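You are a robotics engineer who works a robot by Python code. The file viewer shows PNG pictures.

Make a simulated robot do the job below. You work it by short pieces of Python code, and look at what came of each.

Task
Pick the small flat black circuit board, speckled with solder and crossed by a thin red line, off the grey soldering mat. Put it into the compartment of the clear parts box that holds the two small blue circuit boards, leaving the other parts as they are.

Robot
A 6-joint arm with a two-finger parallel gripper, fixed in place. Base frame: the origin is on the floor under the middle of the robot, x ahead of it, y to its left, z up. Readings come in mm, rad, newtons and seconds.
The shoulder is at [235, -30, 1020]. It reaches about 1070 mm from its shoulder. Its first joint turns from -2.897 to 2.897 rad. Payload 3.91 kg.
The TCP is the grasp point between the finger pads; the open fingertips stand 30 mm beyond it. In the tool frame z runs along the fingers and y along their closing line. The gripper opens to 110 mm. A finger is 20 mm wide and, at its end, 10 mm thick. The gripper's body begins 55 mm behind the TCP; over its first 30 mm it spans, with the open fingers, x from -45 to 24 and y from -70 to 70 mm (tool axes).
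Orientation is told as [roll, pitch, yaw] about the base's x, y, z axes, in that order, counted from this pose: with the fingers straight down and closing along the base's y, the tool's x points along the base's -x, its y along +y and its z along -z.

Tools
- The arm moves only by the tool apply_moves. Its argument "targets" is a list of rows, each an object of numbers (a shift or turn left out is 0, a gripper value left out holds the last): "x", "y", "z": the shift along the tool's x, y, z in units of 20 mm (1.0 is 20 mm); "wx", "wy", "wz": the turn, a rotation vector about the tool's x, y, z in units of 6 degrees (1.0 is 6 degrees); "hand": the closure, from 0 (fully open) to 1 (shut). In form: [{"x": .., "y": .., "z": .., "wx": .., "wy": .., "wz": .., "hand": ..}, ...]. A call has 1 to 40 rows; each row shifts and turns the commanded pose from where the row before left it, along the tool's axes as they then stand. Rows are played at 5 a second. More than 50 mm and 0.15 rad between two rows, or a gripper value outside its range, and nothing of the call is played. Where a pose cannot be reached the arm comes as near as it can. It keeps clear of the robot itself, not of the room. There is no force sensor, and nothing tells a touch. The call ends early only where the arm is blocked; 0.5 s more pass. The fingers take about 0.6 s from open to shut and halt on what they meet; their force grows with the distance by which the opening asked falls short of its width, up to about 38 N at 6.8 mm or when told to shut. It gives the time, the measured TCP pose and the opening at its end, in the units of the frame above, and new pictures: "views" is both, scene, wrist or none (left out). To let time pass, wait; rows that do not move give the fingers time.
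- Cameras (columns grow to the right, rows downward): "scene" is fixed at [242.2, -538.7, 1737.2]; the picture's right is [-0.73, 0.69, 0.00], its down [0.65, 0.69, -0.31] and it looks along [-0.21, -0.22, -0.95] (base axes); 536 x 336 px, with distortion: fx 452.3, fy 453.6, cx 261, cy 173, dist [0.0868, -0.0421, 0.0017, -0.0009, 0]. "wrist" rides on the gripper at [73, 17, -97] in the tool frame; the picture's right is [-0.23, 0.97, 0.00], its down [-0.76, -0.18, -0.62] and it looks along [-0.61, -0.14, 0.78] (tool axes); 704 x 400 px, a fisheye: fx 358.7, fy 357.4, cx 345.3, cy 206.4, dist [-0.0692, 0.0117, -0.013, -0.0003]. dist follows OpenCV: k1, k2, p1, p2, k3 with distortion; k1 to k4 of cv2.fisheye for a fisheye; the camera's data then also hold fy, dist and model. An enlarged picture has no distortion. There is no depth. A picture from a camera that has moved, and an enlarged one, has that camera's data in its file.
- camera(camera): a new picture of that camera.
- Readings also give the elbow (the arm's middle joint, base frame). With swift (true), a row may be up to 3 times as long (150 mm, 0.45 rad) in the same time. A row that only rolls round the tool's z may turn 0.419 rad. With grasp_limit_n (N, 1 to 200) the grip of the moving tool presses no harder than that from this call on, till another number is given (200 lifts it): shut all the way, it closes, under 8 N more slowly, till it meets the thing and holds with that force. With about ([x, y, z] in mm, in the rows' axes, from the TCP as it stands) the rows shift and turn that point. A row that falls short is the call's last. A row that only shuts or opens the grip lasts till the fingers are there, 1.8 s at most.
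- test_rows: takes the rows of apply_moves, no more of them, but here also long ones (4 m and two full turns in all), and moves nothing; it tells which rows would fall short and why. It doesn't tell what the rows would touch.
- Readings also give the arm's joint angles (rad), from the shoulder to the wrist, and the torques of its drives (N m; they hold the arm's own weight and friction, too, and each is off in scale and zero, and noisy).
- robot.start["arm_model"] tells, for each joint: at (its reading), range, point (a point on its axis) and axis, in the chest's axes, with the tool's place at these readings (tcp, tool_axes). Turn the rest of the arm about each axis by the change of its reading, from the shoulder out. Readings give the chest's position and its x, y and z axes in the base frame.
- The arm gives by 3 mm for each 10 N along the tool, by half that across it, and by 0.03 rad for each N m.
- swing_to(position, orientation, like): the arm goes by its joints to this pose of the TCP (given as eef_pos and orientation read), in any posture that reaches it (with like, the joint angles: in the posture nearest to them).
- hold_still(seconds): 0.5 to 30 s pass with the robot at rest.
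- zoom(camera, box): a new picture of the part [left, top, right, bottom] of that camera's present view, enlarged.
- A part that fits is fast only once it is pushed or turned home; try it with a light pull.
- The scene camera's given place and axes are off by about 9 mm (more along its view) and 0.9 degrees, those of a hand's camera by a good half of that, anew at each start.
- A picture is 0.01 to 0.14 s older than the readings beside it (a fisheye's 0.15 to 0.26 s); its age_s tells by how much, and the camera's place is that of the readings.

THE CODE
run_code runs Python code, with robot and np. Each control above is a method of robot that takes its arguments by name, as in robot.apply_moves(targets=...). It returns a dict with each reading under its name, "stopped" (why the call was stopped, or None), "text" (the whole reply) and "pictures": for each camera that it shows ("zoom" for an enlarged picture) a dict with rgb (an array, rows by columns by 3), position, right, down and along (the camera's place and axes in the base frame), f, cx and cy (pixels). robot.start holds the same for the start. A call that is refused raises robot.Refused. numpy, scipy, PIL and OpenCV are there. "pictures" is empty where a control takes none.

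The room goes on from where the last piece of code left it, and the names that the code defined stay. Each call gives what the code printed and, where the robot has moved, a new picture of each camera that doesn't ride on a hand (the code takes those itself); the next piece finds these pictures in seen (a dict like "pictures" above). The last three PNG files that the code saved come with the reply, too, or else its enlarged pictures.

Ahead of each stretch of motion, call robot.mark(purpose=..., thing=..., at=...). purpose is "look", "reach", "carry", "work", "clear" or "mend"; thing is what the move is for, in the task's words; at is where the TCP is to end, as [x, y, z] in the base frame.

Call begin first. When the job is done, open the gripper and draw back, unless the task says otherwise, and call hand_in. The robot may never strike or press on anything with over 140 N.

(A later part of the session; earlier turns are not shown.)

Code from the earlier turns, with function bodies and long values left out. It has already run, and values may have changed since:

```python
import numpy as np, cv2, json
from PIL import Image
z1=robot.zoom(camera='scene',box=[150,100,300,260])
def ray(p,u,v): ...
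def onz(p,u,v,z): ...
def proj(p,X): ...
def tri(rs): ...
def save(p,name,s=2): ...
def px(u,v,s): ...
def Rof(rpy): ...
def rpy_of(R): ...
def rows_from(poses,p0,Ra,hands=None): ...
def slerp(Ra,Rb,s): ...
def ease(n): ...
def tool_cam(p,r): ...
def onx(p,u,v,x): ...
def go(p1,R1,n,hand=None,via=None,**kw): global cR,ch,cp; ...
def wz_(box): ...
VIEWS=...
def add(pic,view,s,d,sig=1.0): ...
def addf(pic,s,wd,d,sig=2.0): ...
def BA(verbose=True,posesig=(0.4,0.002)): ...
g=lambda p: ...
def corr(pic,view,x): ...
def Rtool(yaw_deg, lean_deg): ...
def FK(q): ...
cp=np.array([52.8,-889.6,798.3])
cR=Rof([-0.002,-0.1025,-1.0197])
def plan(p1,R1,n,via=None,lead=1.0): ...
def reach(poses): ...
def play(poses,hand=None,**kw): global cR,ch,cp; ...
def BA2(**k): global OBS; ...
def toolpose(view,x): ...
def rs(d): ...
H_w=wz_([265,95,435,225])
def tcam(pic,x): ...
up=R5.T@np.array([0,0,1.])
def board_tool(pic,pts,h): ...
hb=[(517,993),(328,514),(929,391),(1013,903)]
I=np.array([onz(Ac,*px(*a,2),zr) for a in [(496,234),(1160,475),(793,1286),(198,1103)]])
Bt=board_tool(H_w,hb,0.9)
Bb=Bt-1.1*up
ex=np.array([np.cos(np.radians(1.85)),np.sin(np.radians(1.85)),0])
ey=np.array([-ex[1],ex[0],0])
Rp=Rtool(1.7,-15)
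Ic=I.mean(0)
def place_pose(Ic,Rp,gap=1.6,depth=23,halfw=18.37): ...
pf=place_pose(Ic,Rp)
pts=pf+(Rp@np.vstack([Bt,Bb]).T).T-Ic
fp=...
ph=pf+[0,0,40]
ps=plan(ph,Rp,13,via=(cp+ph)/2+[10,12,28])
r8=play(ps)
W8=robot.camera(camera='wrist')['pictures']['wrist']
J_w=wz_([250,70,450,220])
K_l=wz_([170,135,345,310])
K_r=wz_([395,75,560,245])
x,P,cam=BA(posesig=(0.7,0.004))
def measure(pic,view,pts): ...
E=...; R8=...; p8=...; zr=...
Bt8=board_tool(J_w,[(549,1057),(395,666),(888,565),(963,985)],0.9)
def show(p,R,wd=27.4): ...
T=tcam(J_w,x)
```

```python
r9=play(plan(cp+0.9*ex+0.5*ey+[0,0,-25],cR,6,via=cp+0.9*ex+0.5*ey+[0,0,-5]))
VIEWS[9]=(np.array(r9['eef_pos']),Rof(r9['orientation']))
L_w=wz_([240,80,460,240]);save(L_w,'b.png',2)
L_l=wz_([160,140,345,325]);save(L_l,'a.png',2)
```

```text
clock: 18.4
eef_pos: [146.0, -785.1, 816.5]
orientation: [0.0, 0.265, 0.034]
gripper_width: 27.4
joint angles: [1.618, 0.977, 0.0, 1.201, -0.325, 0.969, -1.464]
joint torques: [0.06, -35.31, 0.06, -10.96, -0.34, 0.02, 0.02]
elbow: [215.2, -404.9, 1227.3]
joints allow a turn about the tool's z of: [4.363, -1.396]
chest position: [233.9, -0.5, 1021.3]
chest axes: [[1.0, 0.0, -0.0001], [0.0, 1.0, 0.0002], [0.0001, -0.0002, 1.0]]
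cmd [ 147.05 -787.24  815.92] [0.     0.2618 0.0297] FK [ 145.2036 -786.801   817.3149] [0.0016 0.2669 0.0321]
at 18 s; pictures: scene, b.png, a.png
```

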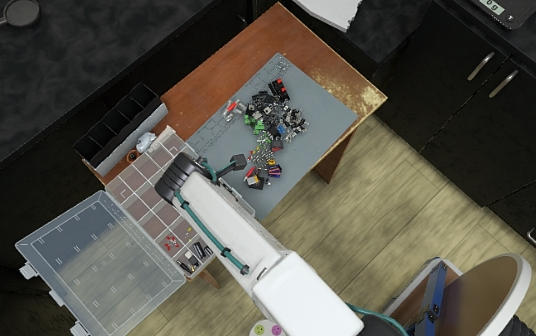

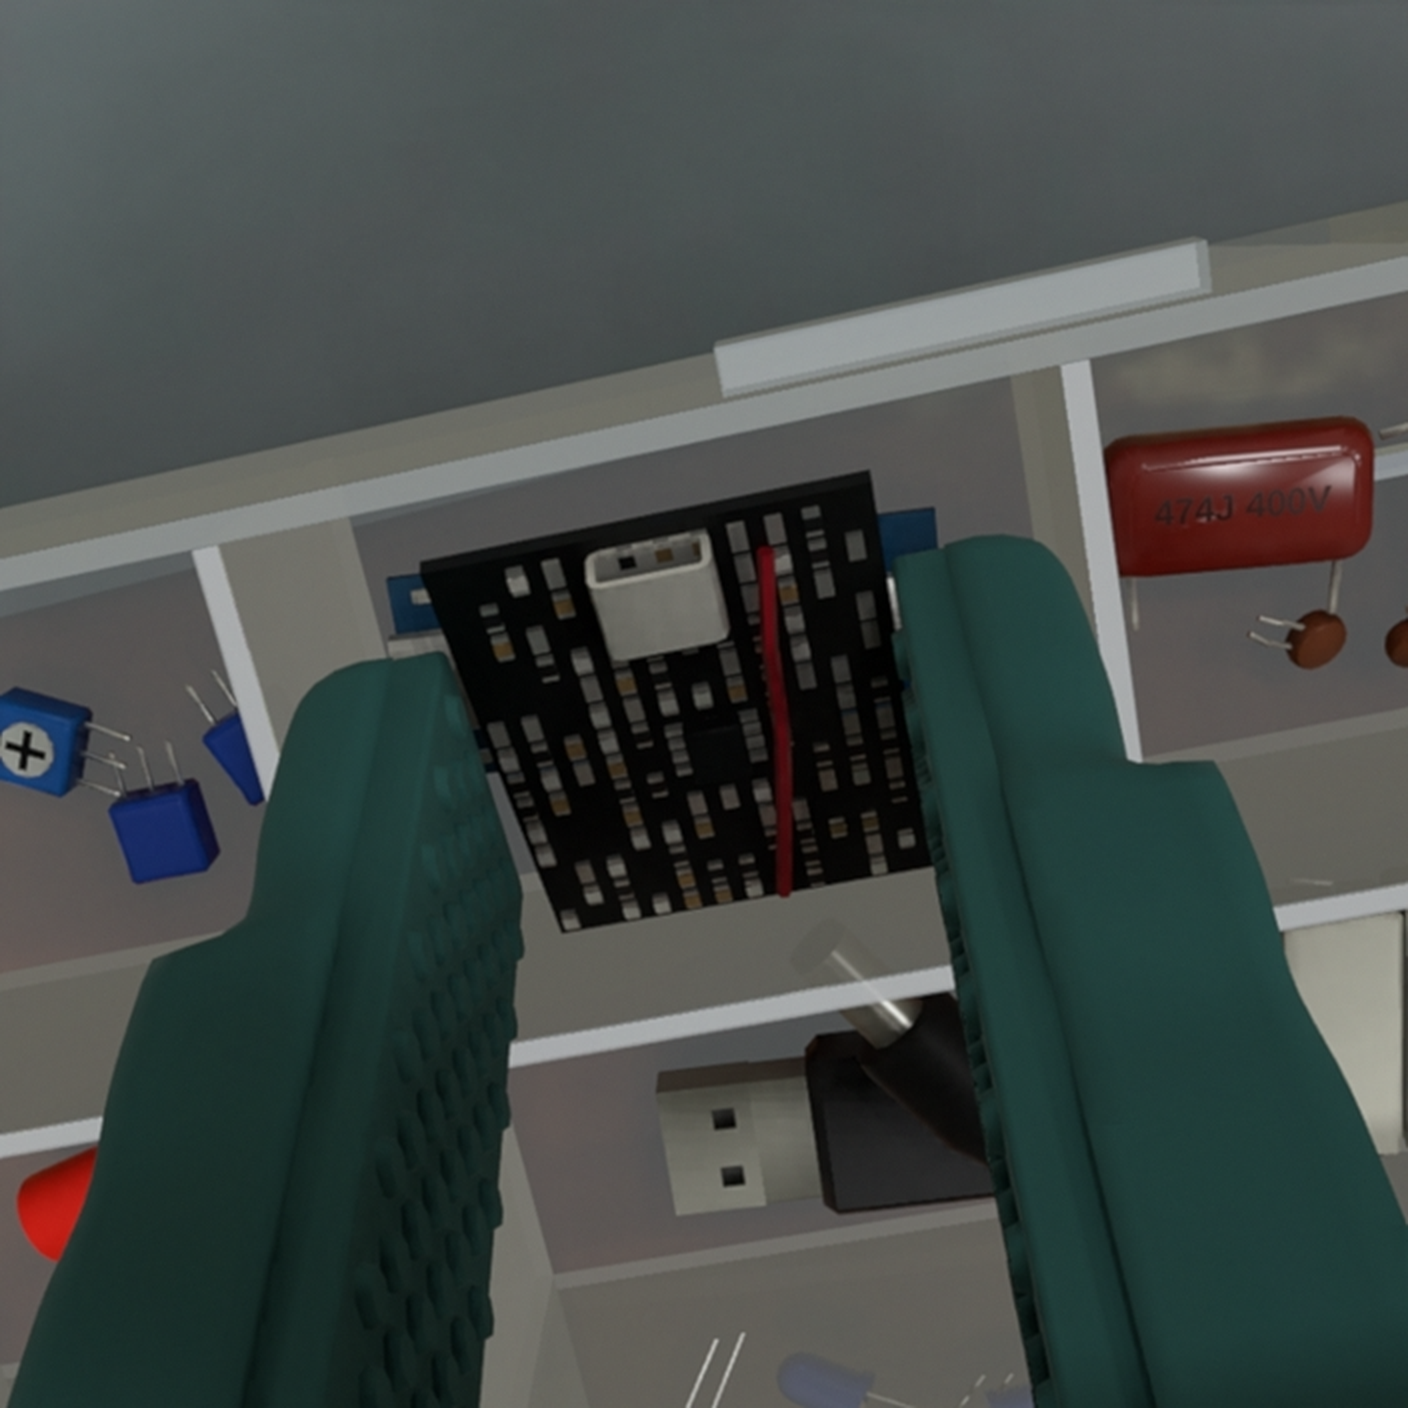

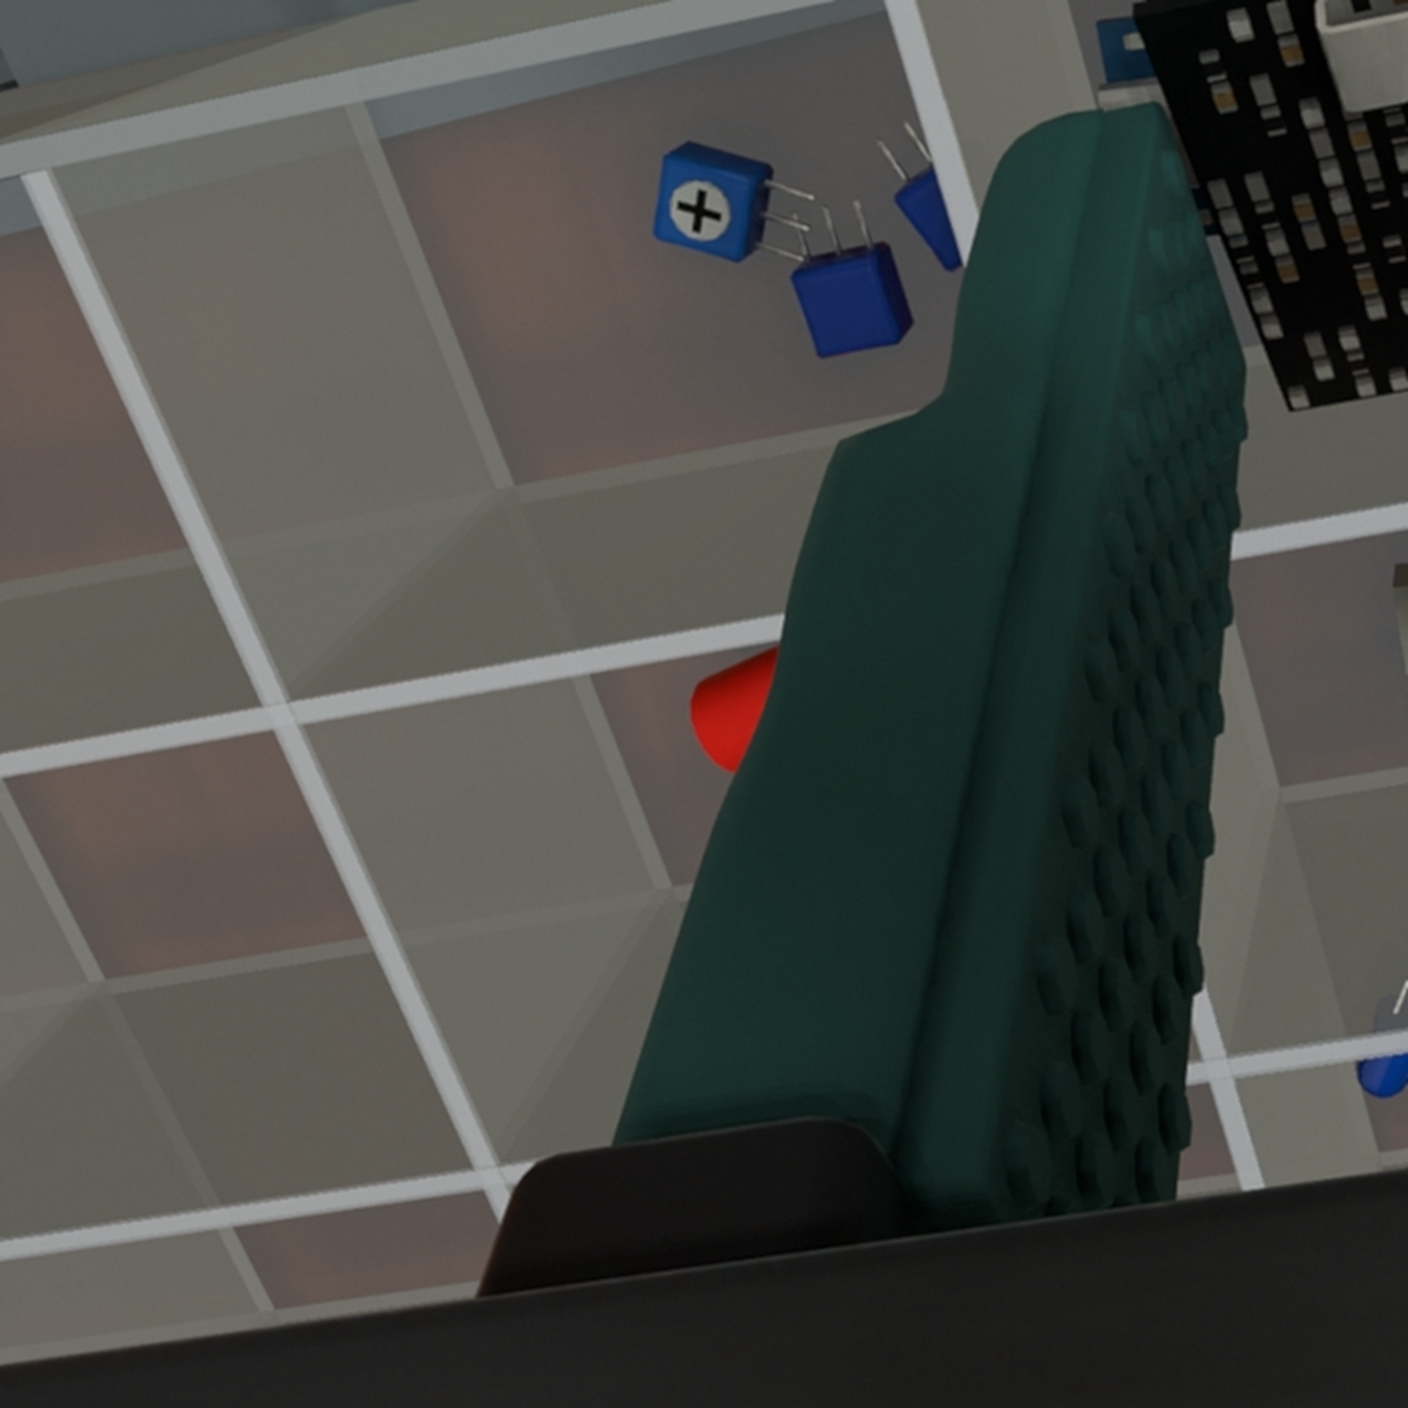

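```python
add(L_w,9,2,{'G01':(1074,363),'G02':(205,548),'b0':(387,578)},1)
add(L_l,9,2,{'G13':(282,715),'G23':(493,1178),'G22':(1216,1069)},1)
x,P,cam=BA(posesig=(0.8,0.004),verbose=False)
p9,R9,zr,E=measure(L_w,9,{'o_r':(1060,366),'o_l':(218,546),'l2':(279,750),'r2':(1101,655),'d1':(510,1043),'d2':(952,965),'d3':(1277,907)})
print(p9.round(2),rpy_of(R9).round(4),zr,'view8',toolpose(8,x)[0].round(2),P['b0'].round(1))
for n,v in E.items():print(n,round((v-Ic)@ex,2),round((v-Ic)@ey,2))
print((board_tool(L_w,[(562,933),(422,577),(871,483)],0.9)-Bt[:3]).round(2))
show(p9,R9)
```

```text
[ 146.48 -787.    817.31] [-2.000e-04  2.663e-01  3.390e-02] 792.10877744249 view8 [ 145.82 -787.94  840.52] [ 130.3 -812.4  756. ]
o_r -18.16 26.94
o_l -18.08 -25.88
l2 -4.58 -25.82
r2 -0.35 27.04
d1 18.58 -15.95
d2 18.59 14.62
d3 18.55 36.06
[[ 0.11  0.   -0.03]
 [-0.07  0.02  0.02]
 [ 0.09  0.05 -0.02]]
board [[16.8, -13.4, -15.1], [-14.2, -13.1, 3.1], [-14.1, 14.7, 3.2], [16.9, 14.6, -15.1], [16.3, -13.4, -16.0], [-14.8, -13.1, 2.2], [-14.7, 14.7, 2.2], [16.3, 14.6, -16.0]]
fingers [[-8.7, 24.4, -1.1], [10.6, 24.4, -6.4], [17.1, 24.5, 17.7], [-8.7, -23.0, -1.1], [10.6, -23.0, -6.4], [17.2, -22.9, 17.8]]
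at 18 s; pictures: none, as the robot has not moved
```

```python
r10=play(plan(cp-0.2*ey+[0,0,-16],cR,5))
VIEWS[10]=(np.array(r10['eef_pos']),Rof(r10['orientation']))
M_w=wz_([230,80,470,250]);save(M_w,'b.png',2)
M_l=wz_([150,145,345,335]);save(M_l,'a.png',2)
```

```text
clock: 19.7
eef_pos: [146.5, -787.4, 799.2]
orientation: [0.002, 0.265, 0.034]
gripper_width: 27.4
joint angles: [1.616, 1.002, 0.0, 1.197, -0.328, 0.949, -1.456]
joint torques: [0.33, -35.69, 0.15, -10.18, -0.32, 0.0, -0.02]
elbow: [215.7, -415.0, 1219.0]
joints allow a turn about the tool's z of: [4.363, -1.396]
chest position: [233.9, -0.5, 1021.3]
chest axes: [[1.0, 0.0, -0.0001], [0.0, 1.0, 0.0002], [0.0001, -0.0002, 1.0]]
cmd [ 147.06 -787.44  799.92] [0.     0.2618 0.0297] FK [ 146.975  -787.4763  799.8219] [0.0015 0.2655 0.0333]
at 20 s; pictures: scene, b.png, a.png
```

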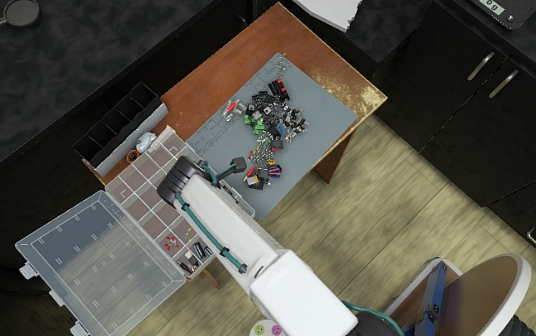

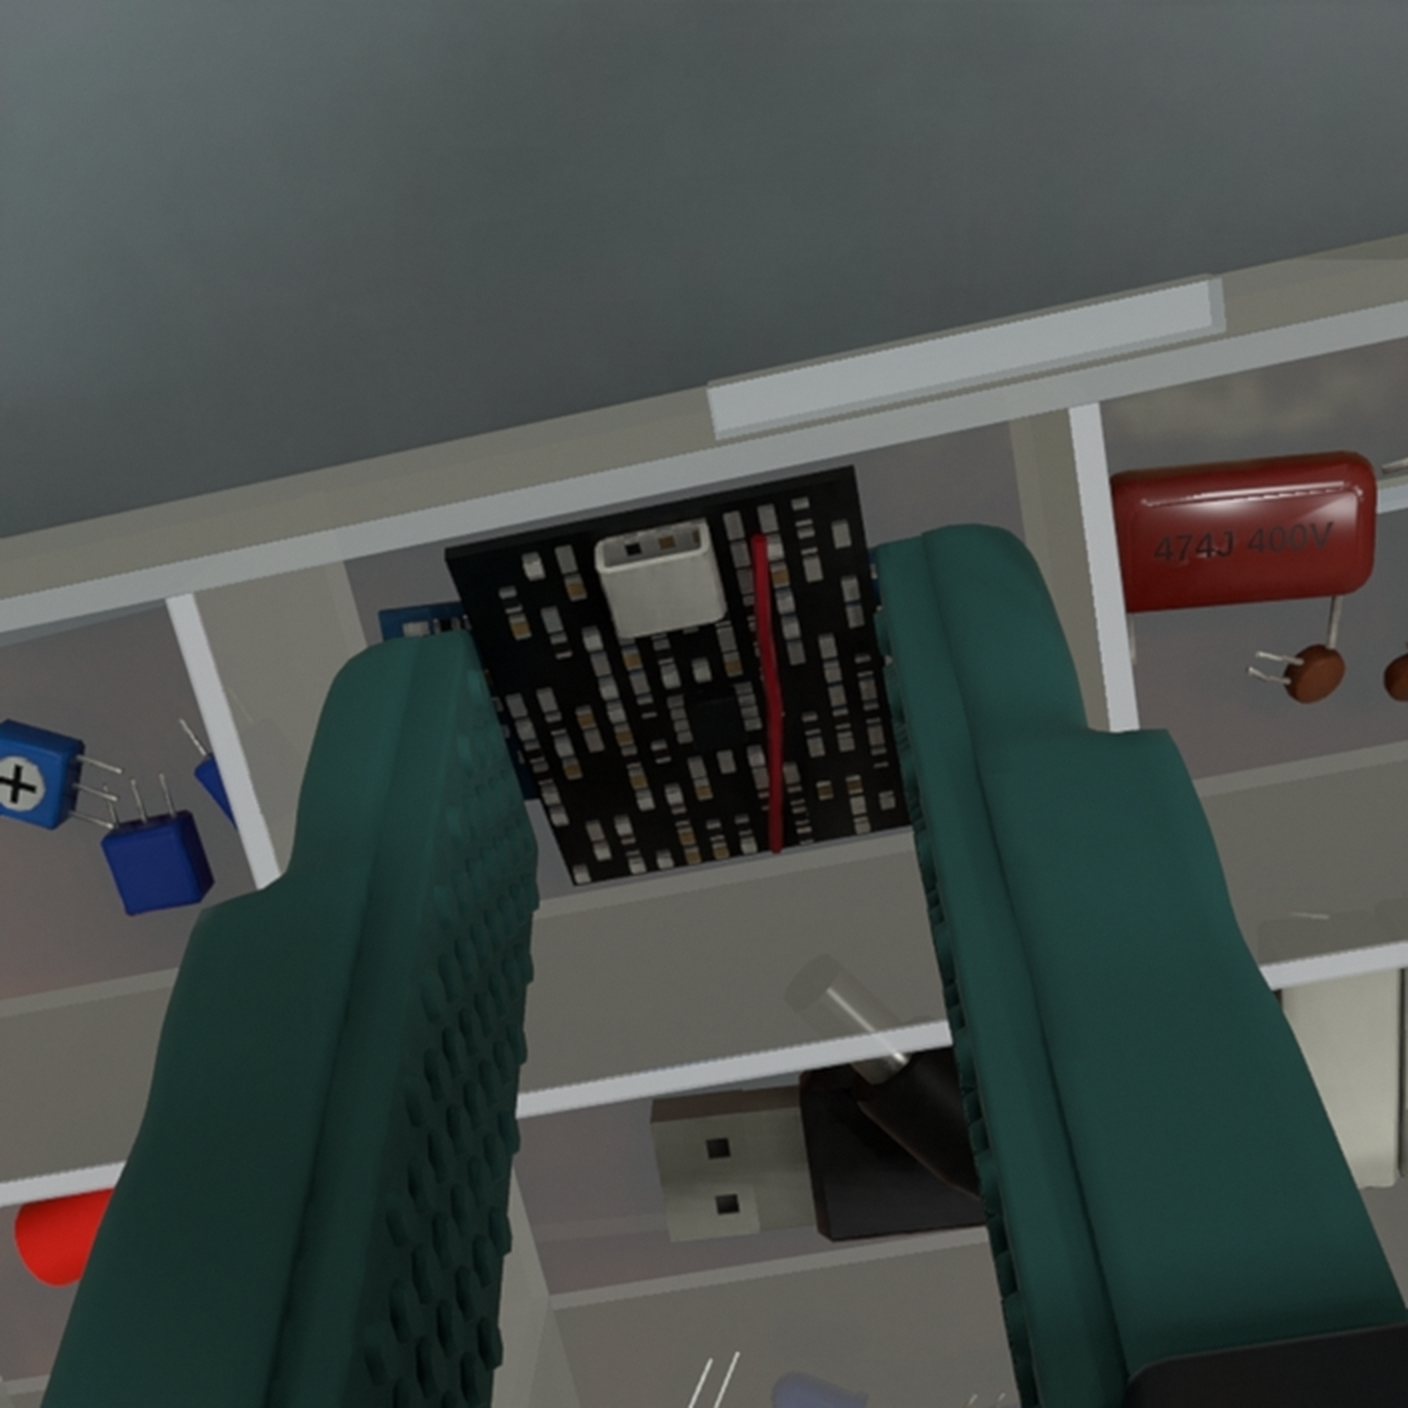

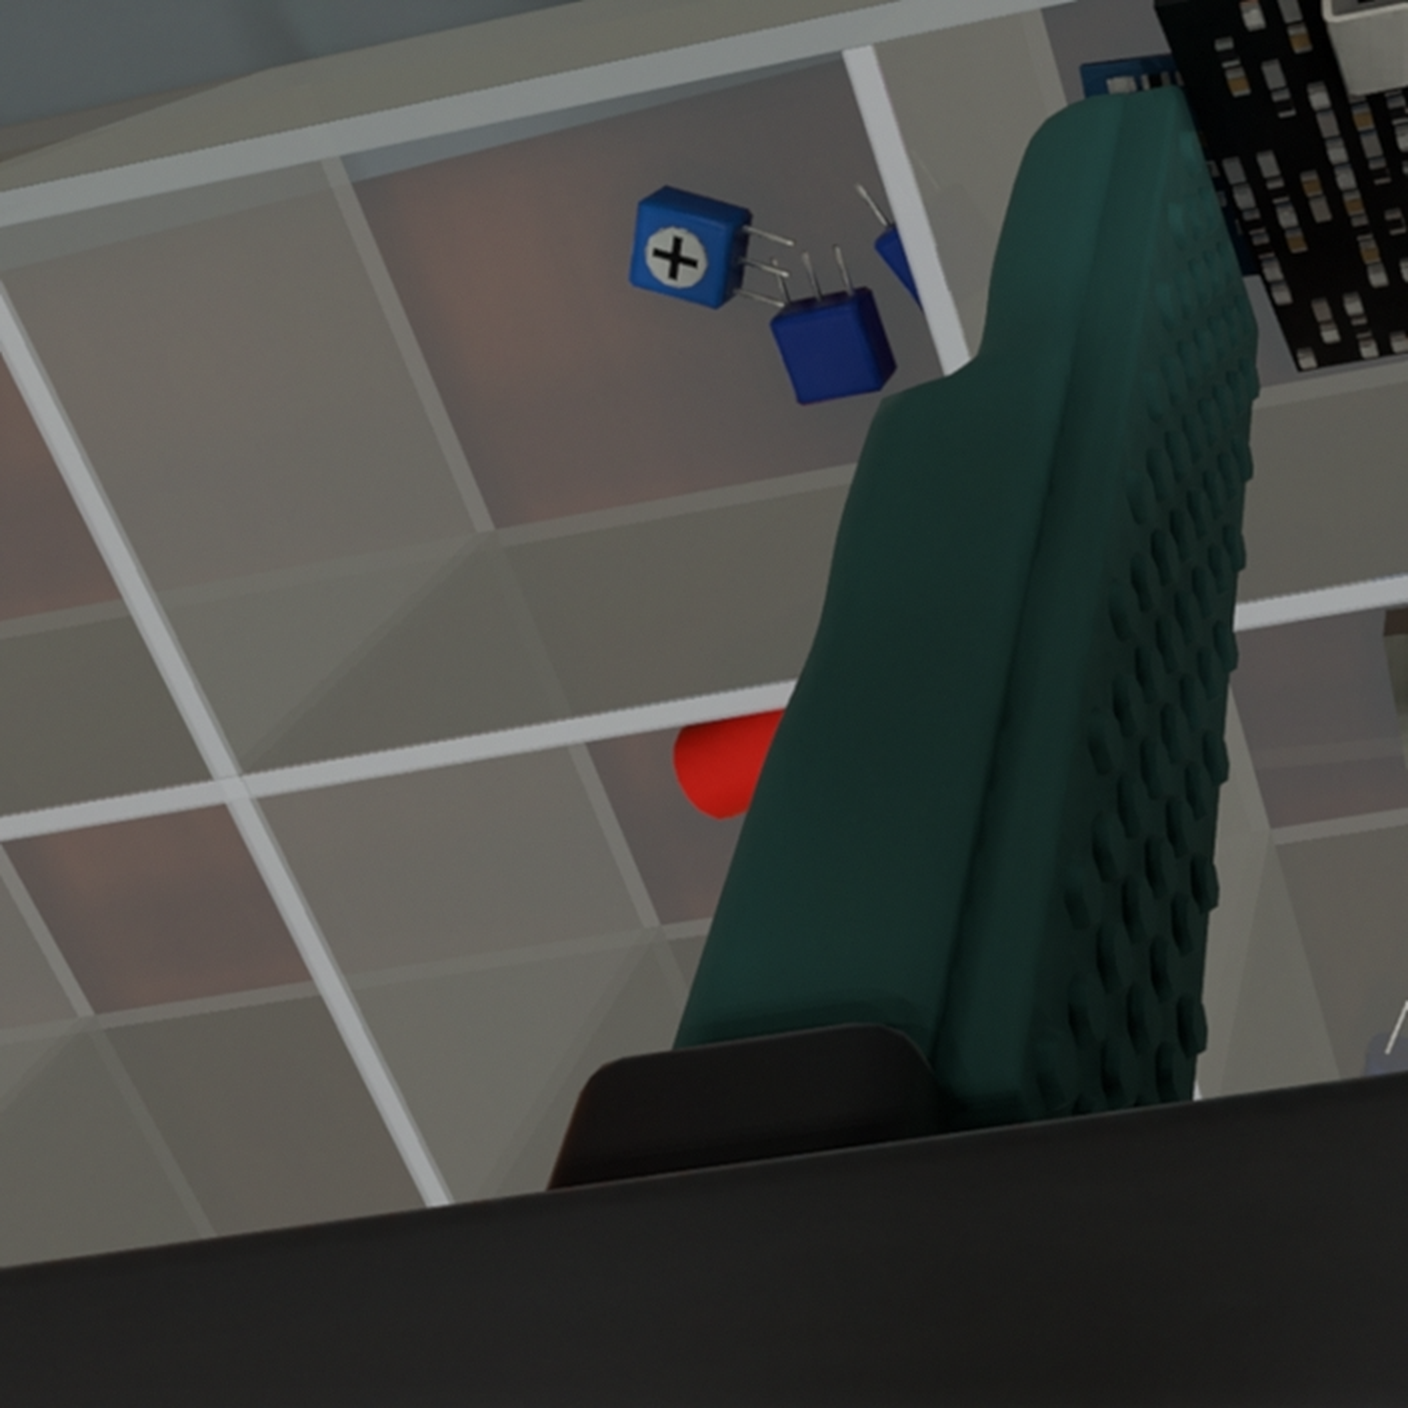

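```python
add(M_w,10,2,{'G01':(1083,405),'G02':(180,596),'b0':(379,611)},1)
add(M_l,10,2,{'G13':(233,788)},1)
x,P,cam=BA(posesig=(0.8,0.004),verbose=False)
p10,R10,zr,E=measure(M_w,10,{'o_r':(1068,408),'o_l':(194,594),'l2':(282,872),'r2':(1111,730),'d1':(518,1093),'d2':(950,1020)})
for n,v in E.items():print(n,round((v-Ic)@ex,2),round((v-Ic)@ey,2))
show(p10,R10,30.7);print('floor',P['b0'][2]-1.1-zr)
mid=(E['l2']+E['r2'])/2
off=((p10+R10@np.array([0,0,20]))-mid)@ey;print('off',off)
if abs(off)<1.0:
    robot.mark(purpose='clear',thing='small flat black circuit board',at=[147,-787,880])
    r11=robot.apply_moves(targets=[dict(hand=1-30.7/110)]);ch=1-30.7/110;print(r11['text'])
    N_w=wz_([230,80,470,250]);save(N_w,'b.png',2)
```

```text
o_r -18.11 26.87
o_l -17.94 -25.93
l2 0.38 -25.84
r2 1.29 26.94
d1 18.67 -14.72
d2 18.73 14.39
board [[16.6, -13.5, -32.6], [-14.4, -13.4, -14.4], [-14.3, 14.5, -14.3], [16.7, 14.4, -32.5], [16.1, -13.5, -33.5], [-15.0, -13.3, -15.3], [-14.9, 14.5, -15.2], [16.1, 14.4, -33.4]]
fingers [[-8.9, 25.8, -18.5], [10.4, 25.9, -23.8], [16.9, 25.8, 0.3], [-8.8, -24.9, -18.6], [10.4, -24.8, -23.9], [17.0, -24.9, 0.2]]
floor -37.1988146590279
off -0.053968704634283854
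clock: 20.5
eef_pos: [147.0, -787.1, 799.5]
orientation: [0.002, 0.265, 0.034]
gripper_width: 30.3
joint angles: [1.616, 1.002, 0.0, 1.199, -0.33, 0.949, -1.456]
joint torques: [0.33, -35.06, 0.03, -10.14, -0.28, 0.05, -0.03]
elbow: [220.2, -415.4, 1217.1]
joints allow a turn about the tool's z of: [4.363, -1.396]
chest position: [233.9, -0.5, 1021.3]
chest axes: [[1.0, 0.0, -0.0001], [0.0, 1.0, 0.0002], [0.0001, -0.0002, 1.0]]
at 21 s; pictures: scene, b.png
```

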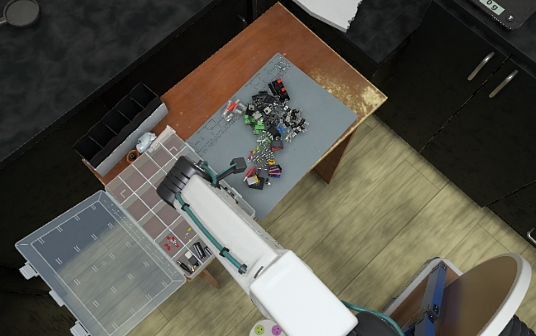

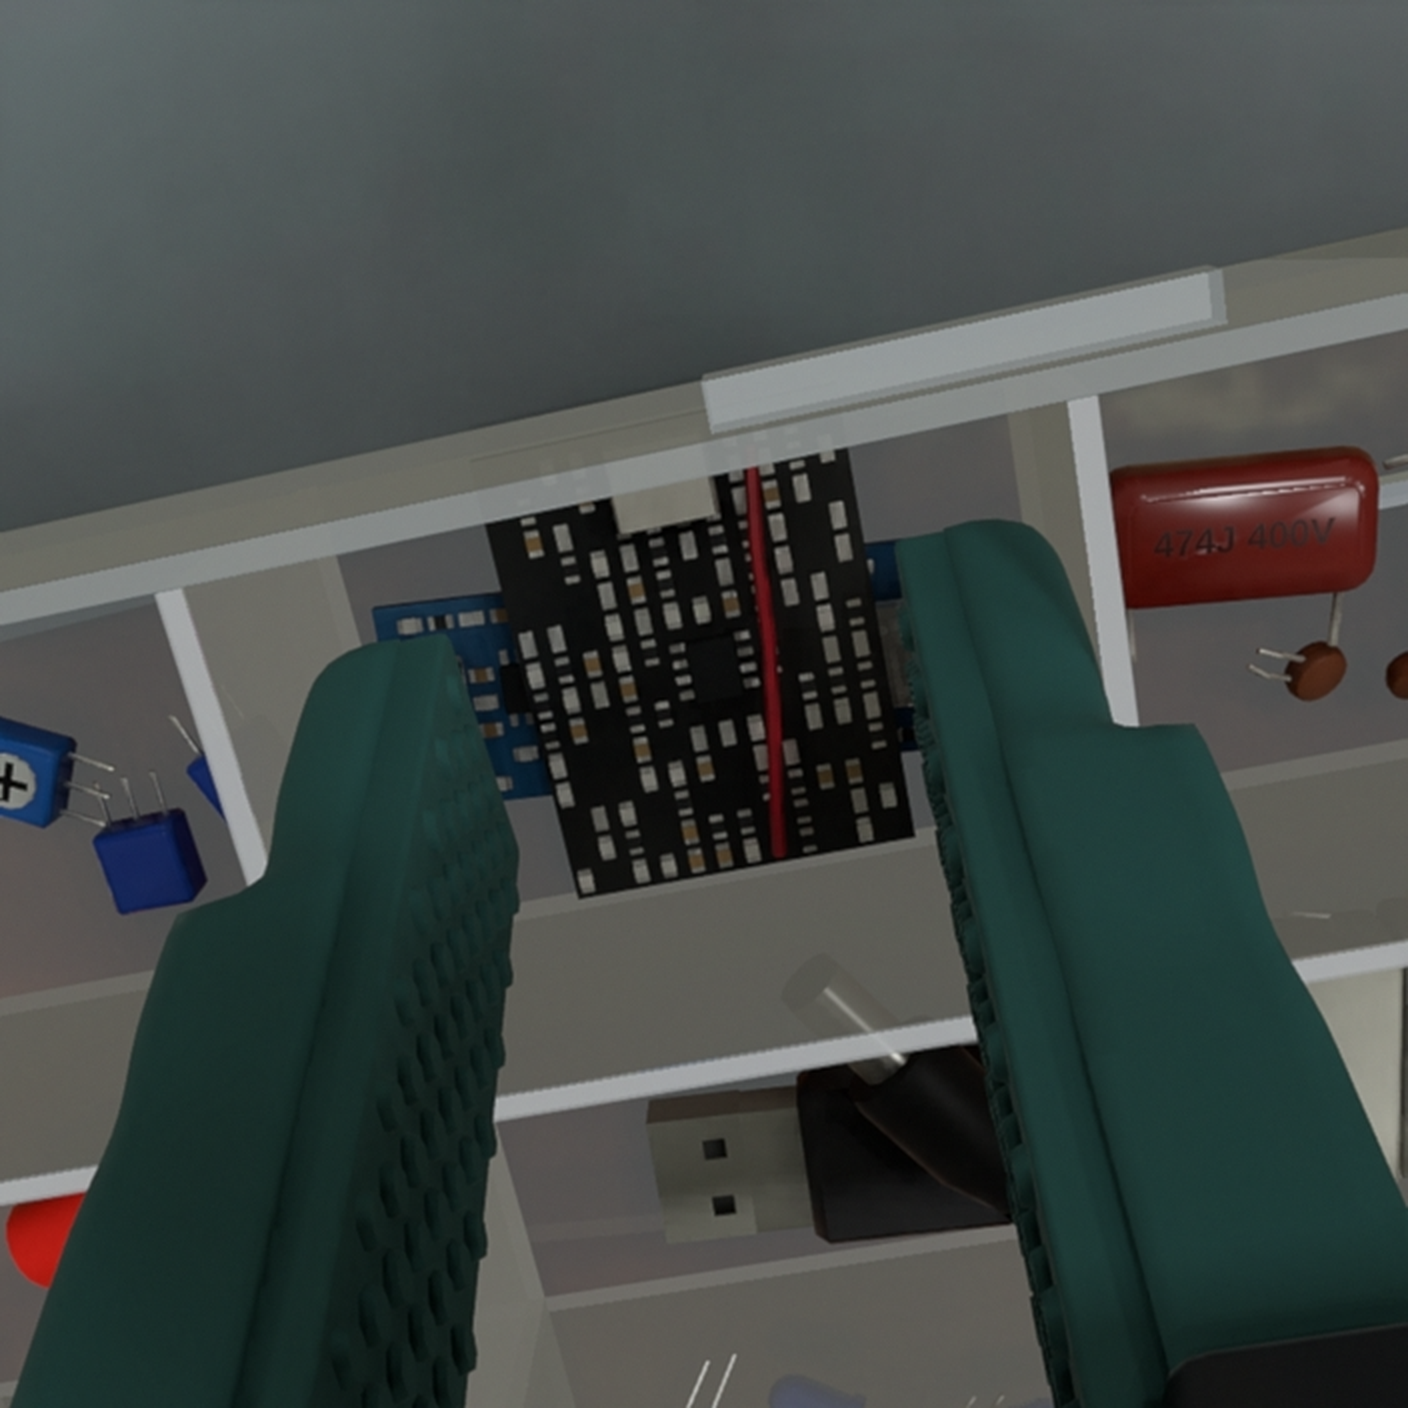

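```python
robot.mark(purpose='clear',thing='small flat black circuit board',at=[150,-787,905])
dz=[2,7,15,27,42,59,75,89,99,104,105]
R_end=Rtool(1.7,-10)
poses=[];hs=[]
for d in dz:
    t=np.clip((d-42)/63,0,1)
    poses.append((cp+[3*t,0,d],slerp(cR,R_end,t)))
    hs.append(None if d<59 else 0.0)
rows=rows_from(poses,cp,cR,hs);print(robot.test_rows(targets=rows)['text'])
r12=robot.apply_moves(targets=rows);print(r12['text']);cp,cR=poses[-1]
VIEWS[12]=(np.array(r12['eef_pos']),Rof(r12['orientation']))
W12=robot.camera(camera='wrist')['pictures']['wrist'];save(W12,'a.png',2)
O_w=wz_([280,50,410,160]);save(O_w,'b.png',2)
```

```text
every row is in reach
clock: 23.0
eef_pos: [150.1, -786.7, 905.4]
orientation: [-0.003, 0.177, 0.033]
gripper_width: 109.7
joint angles: [1.637, 0.867, 0.0, 1.178, -0.197, 1.084, -1.58]
joint torques: [-0.33, -33.56, 0.09, -10.75, -0.11, -0.08, -0.06]
elbow: [214.0, -386.0, 1267.6]
joints allow a turn about the tool's z of: [4.538, -1.396]
chest position: [233.8, -0.4, 1021.3]
chest axes: [[1.0, 0.0, 0.0], [0.0, 1.0, 0.0001], [0.0, -0.0001, 1.0]]
at 23 s; pictures: scene, a.png, b.png
```

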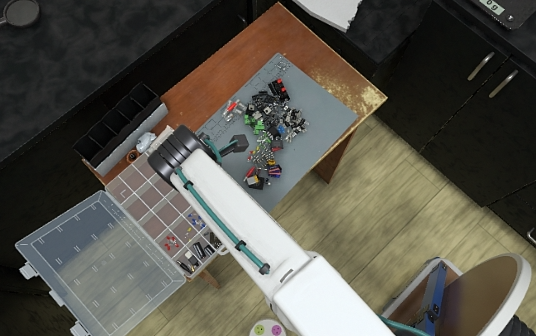

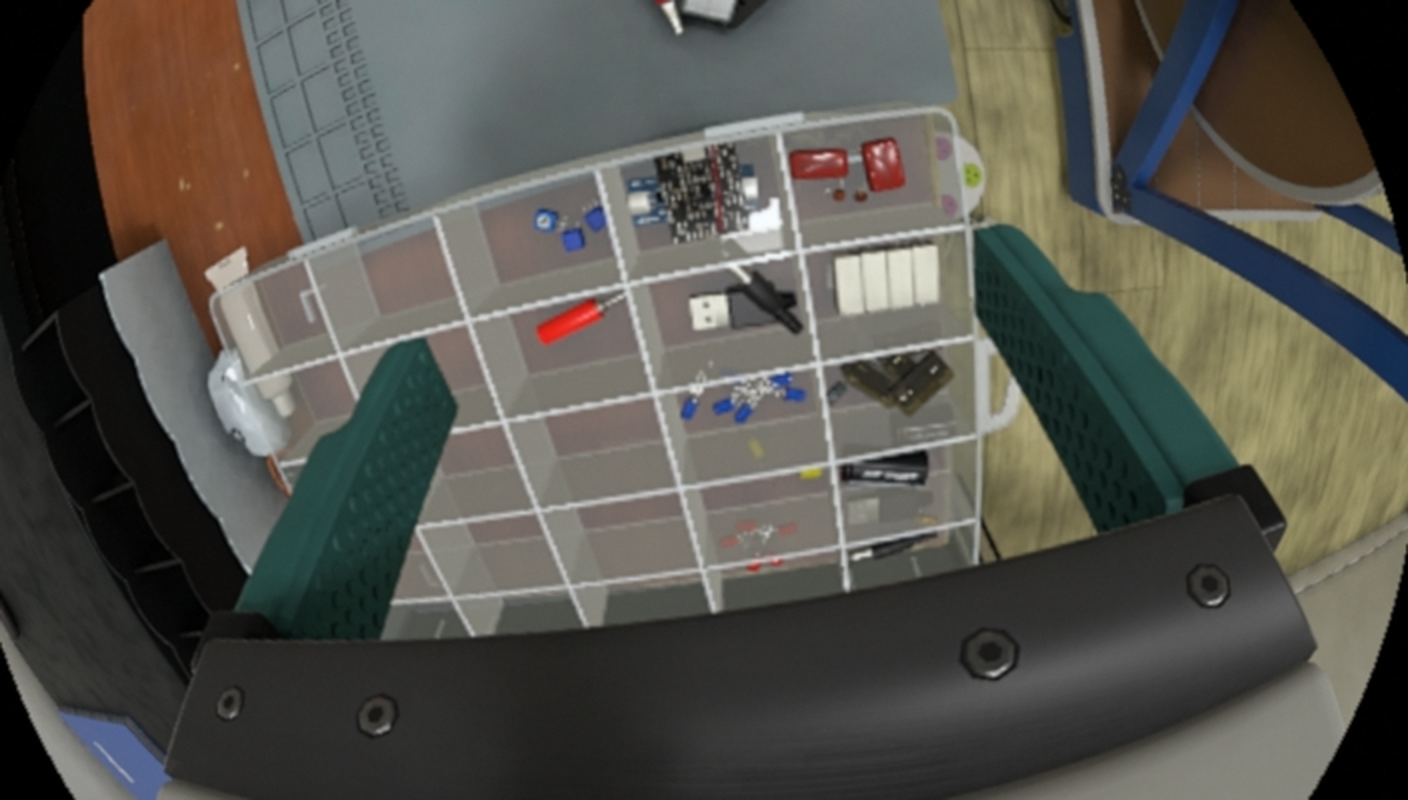

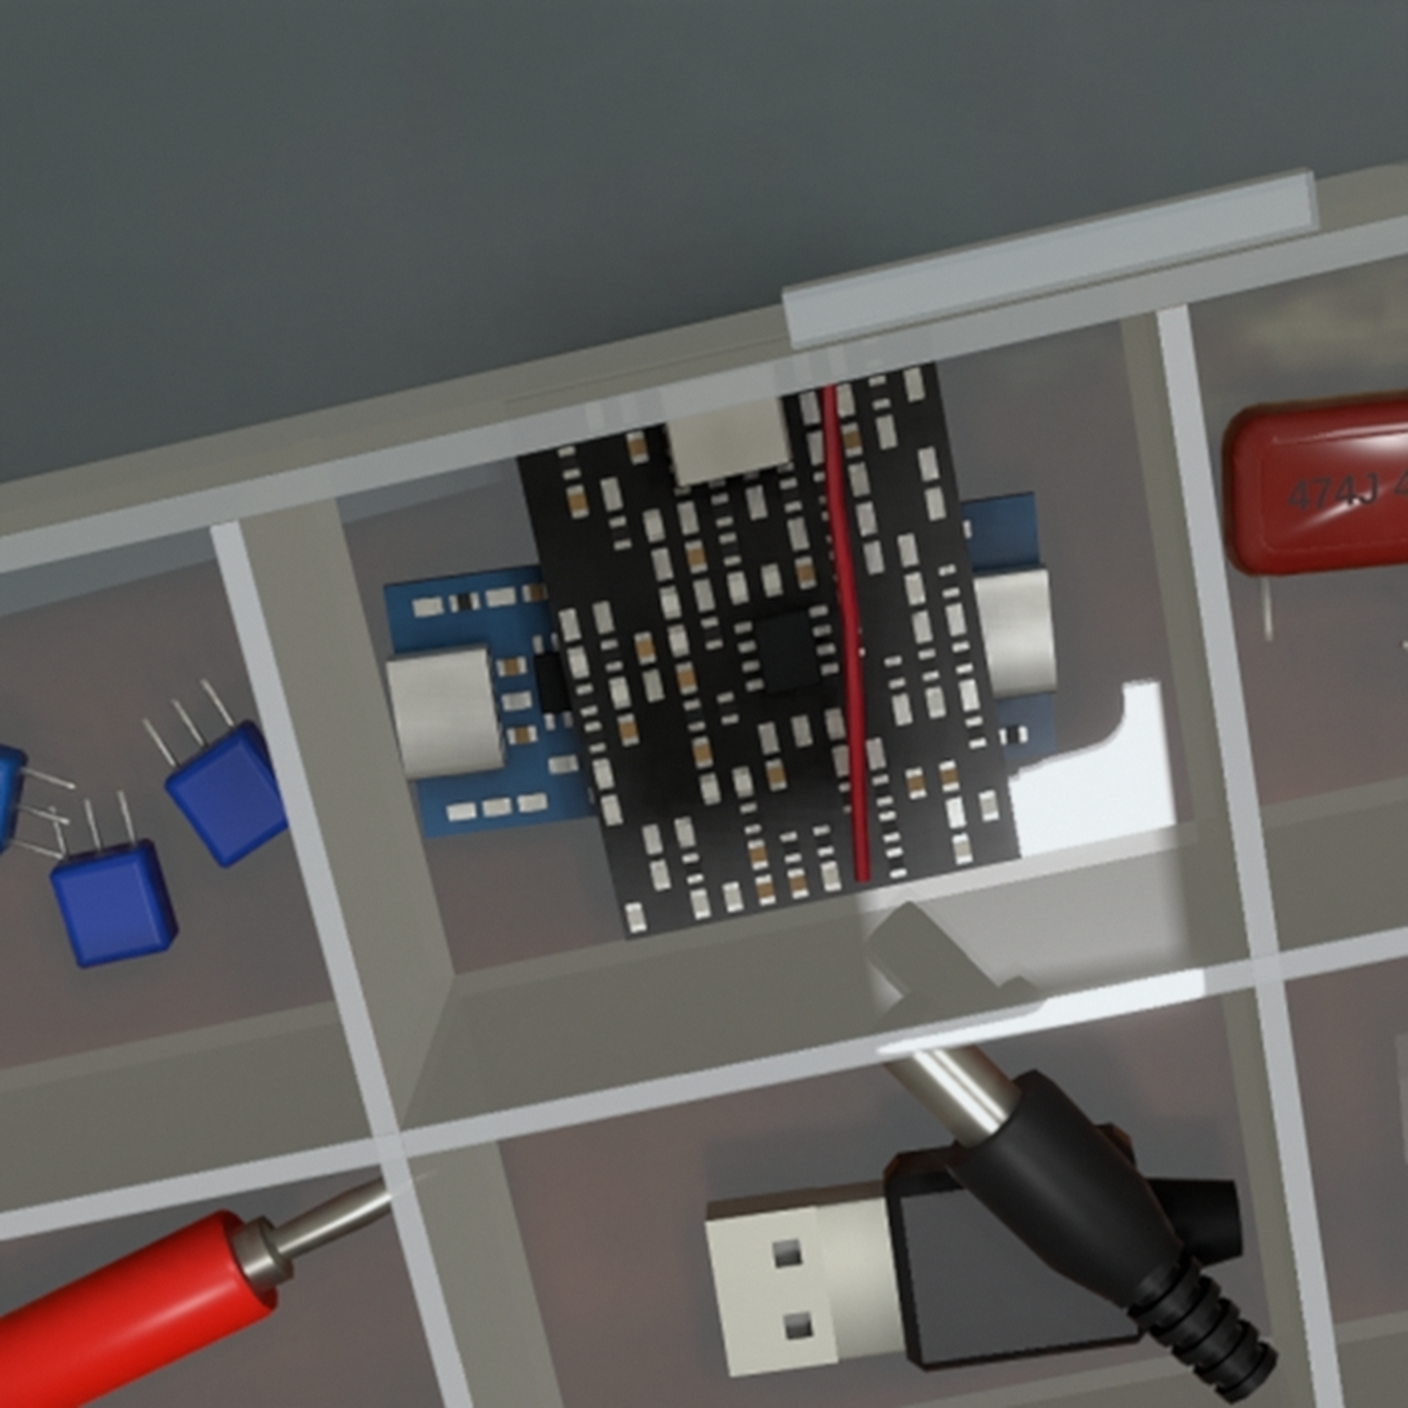

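```python
z1b=robot.zoom(camera='scene',box=[150,100,300,260])['pictures']['zoom']
Image.fromarray(np.vstack([z1['pictures']['zoom']['rgb'],z1b['rgb']])).resize((1072,1328),Image.LANCZOS).save('c.png')
add(O_w,12,2,{'G01':(1171,308),'G02':(225,524),'G11':(1266,968),'G12':(391,1146),'b0':(385,585)},1)
x,P,cam=BA(posesig=(0.8,0.004),verbose=False);print(P['b0'].round(1),P['G11'].round(1))
for a,b in (((580,898),(628,940)),((915,836),(1021,857)),((535,544),(577,502))):
    print(tri([ray(corr(N_w,10,x),*px(*a,2)),ray(corr(O_w,12,x),*px(*b,2))]))
```

```text
[ 130.6 -812.5  755.6] [ 156.6 -759.5  791.9]
(array([ 156.51259268, -800.80782008,  758.15455941]), [np.float64(0.16162252438104802), np.float64(0.16162252438136007)])
(array([ 155.96714366, -772.77918049,  756.78872043]), [np.float64(0.03613200618258622), np.float64(0.03613200618269133)])
(array([ 127.22090737, -798.52262404,  758.08023184]), [np.float64(0.1837197765820035), np.float64(0.18371977658214866)])
at 23 s; pictures: c.png
```

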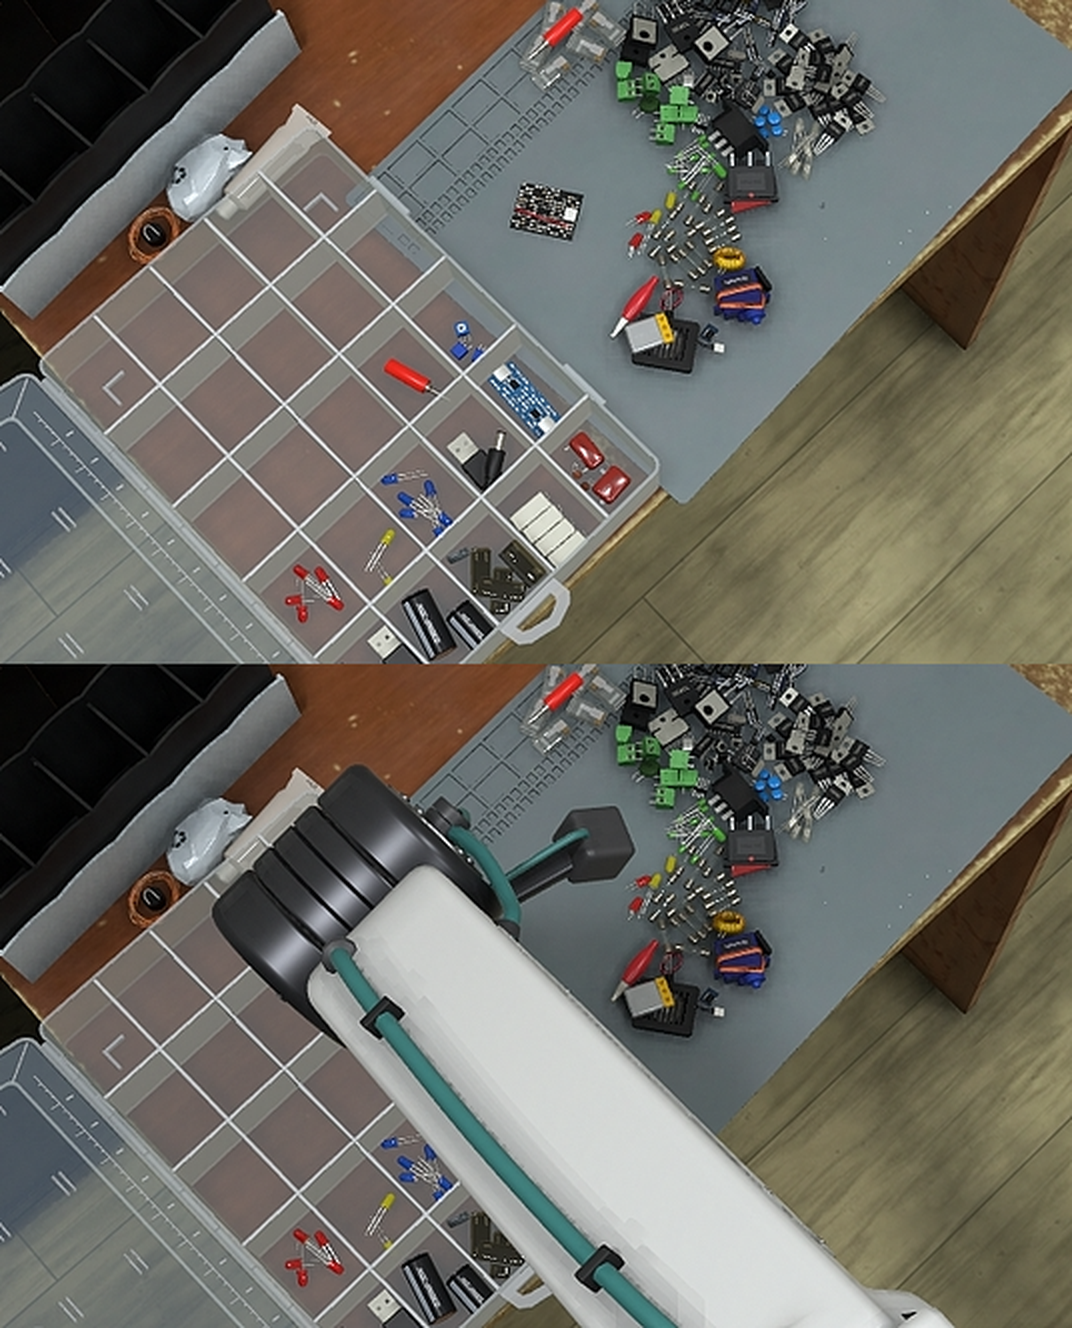

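Request:
hand_in()

```text
Handed in.
```

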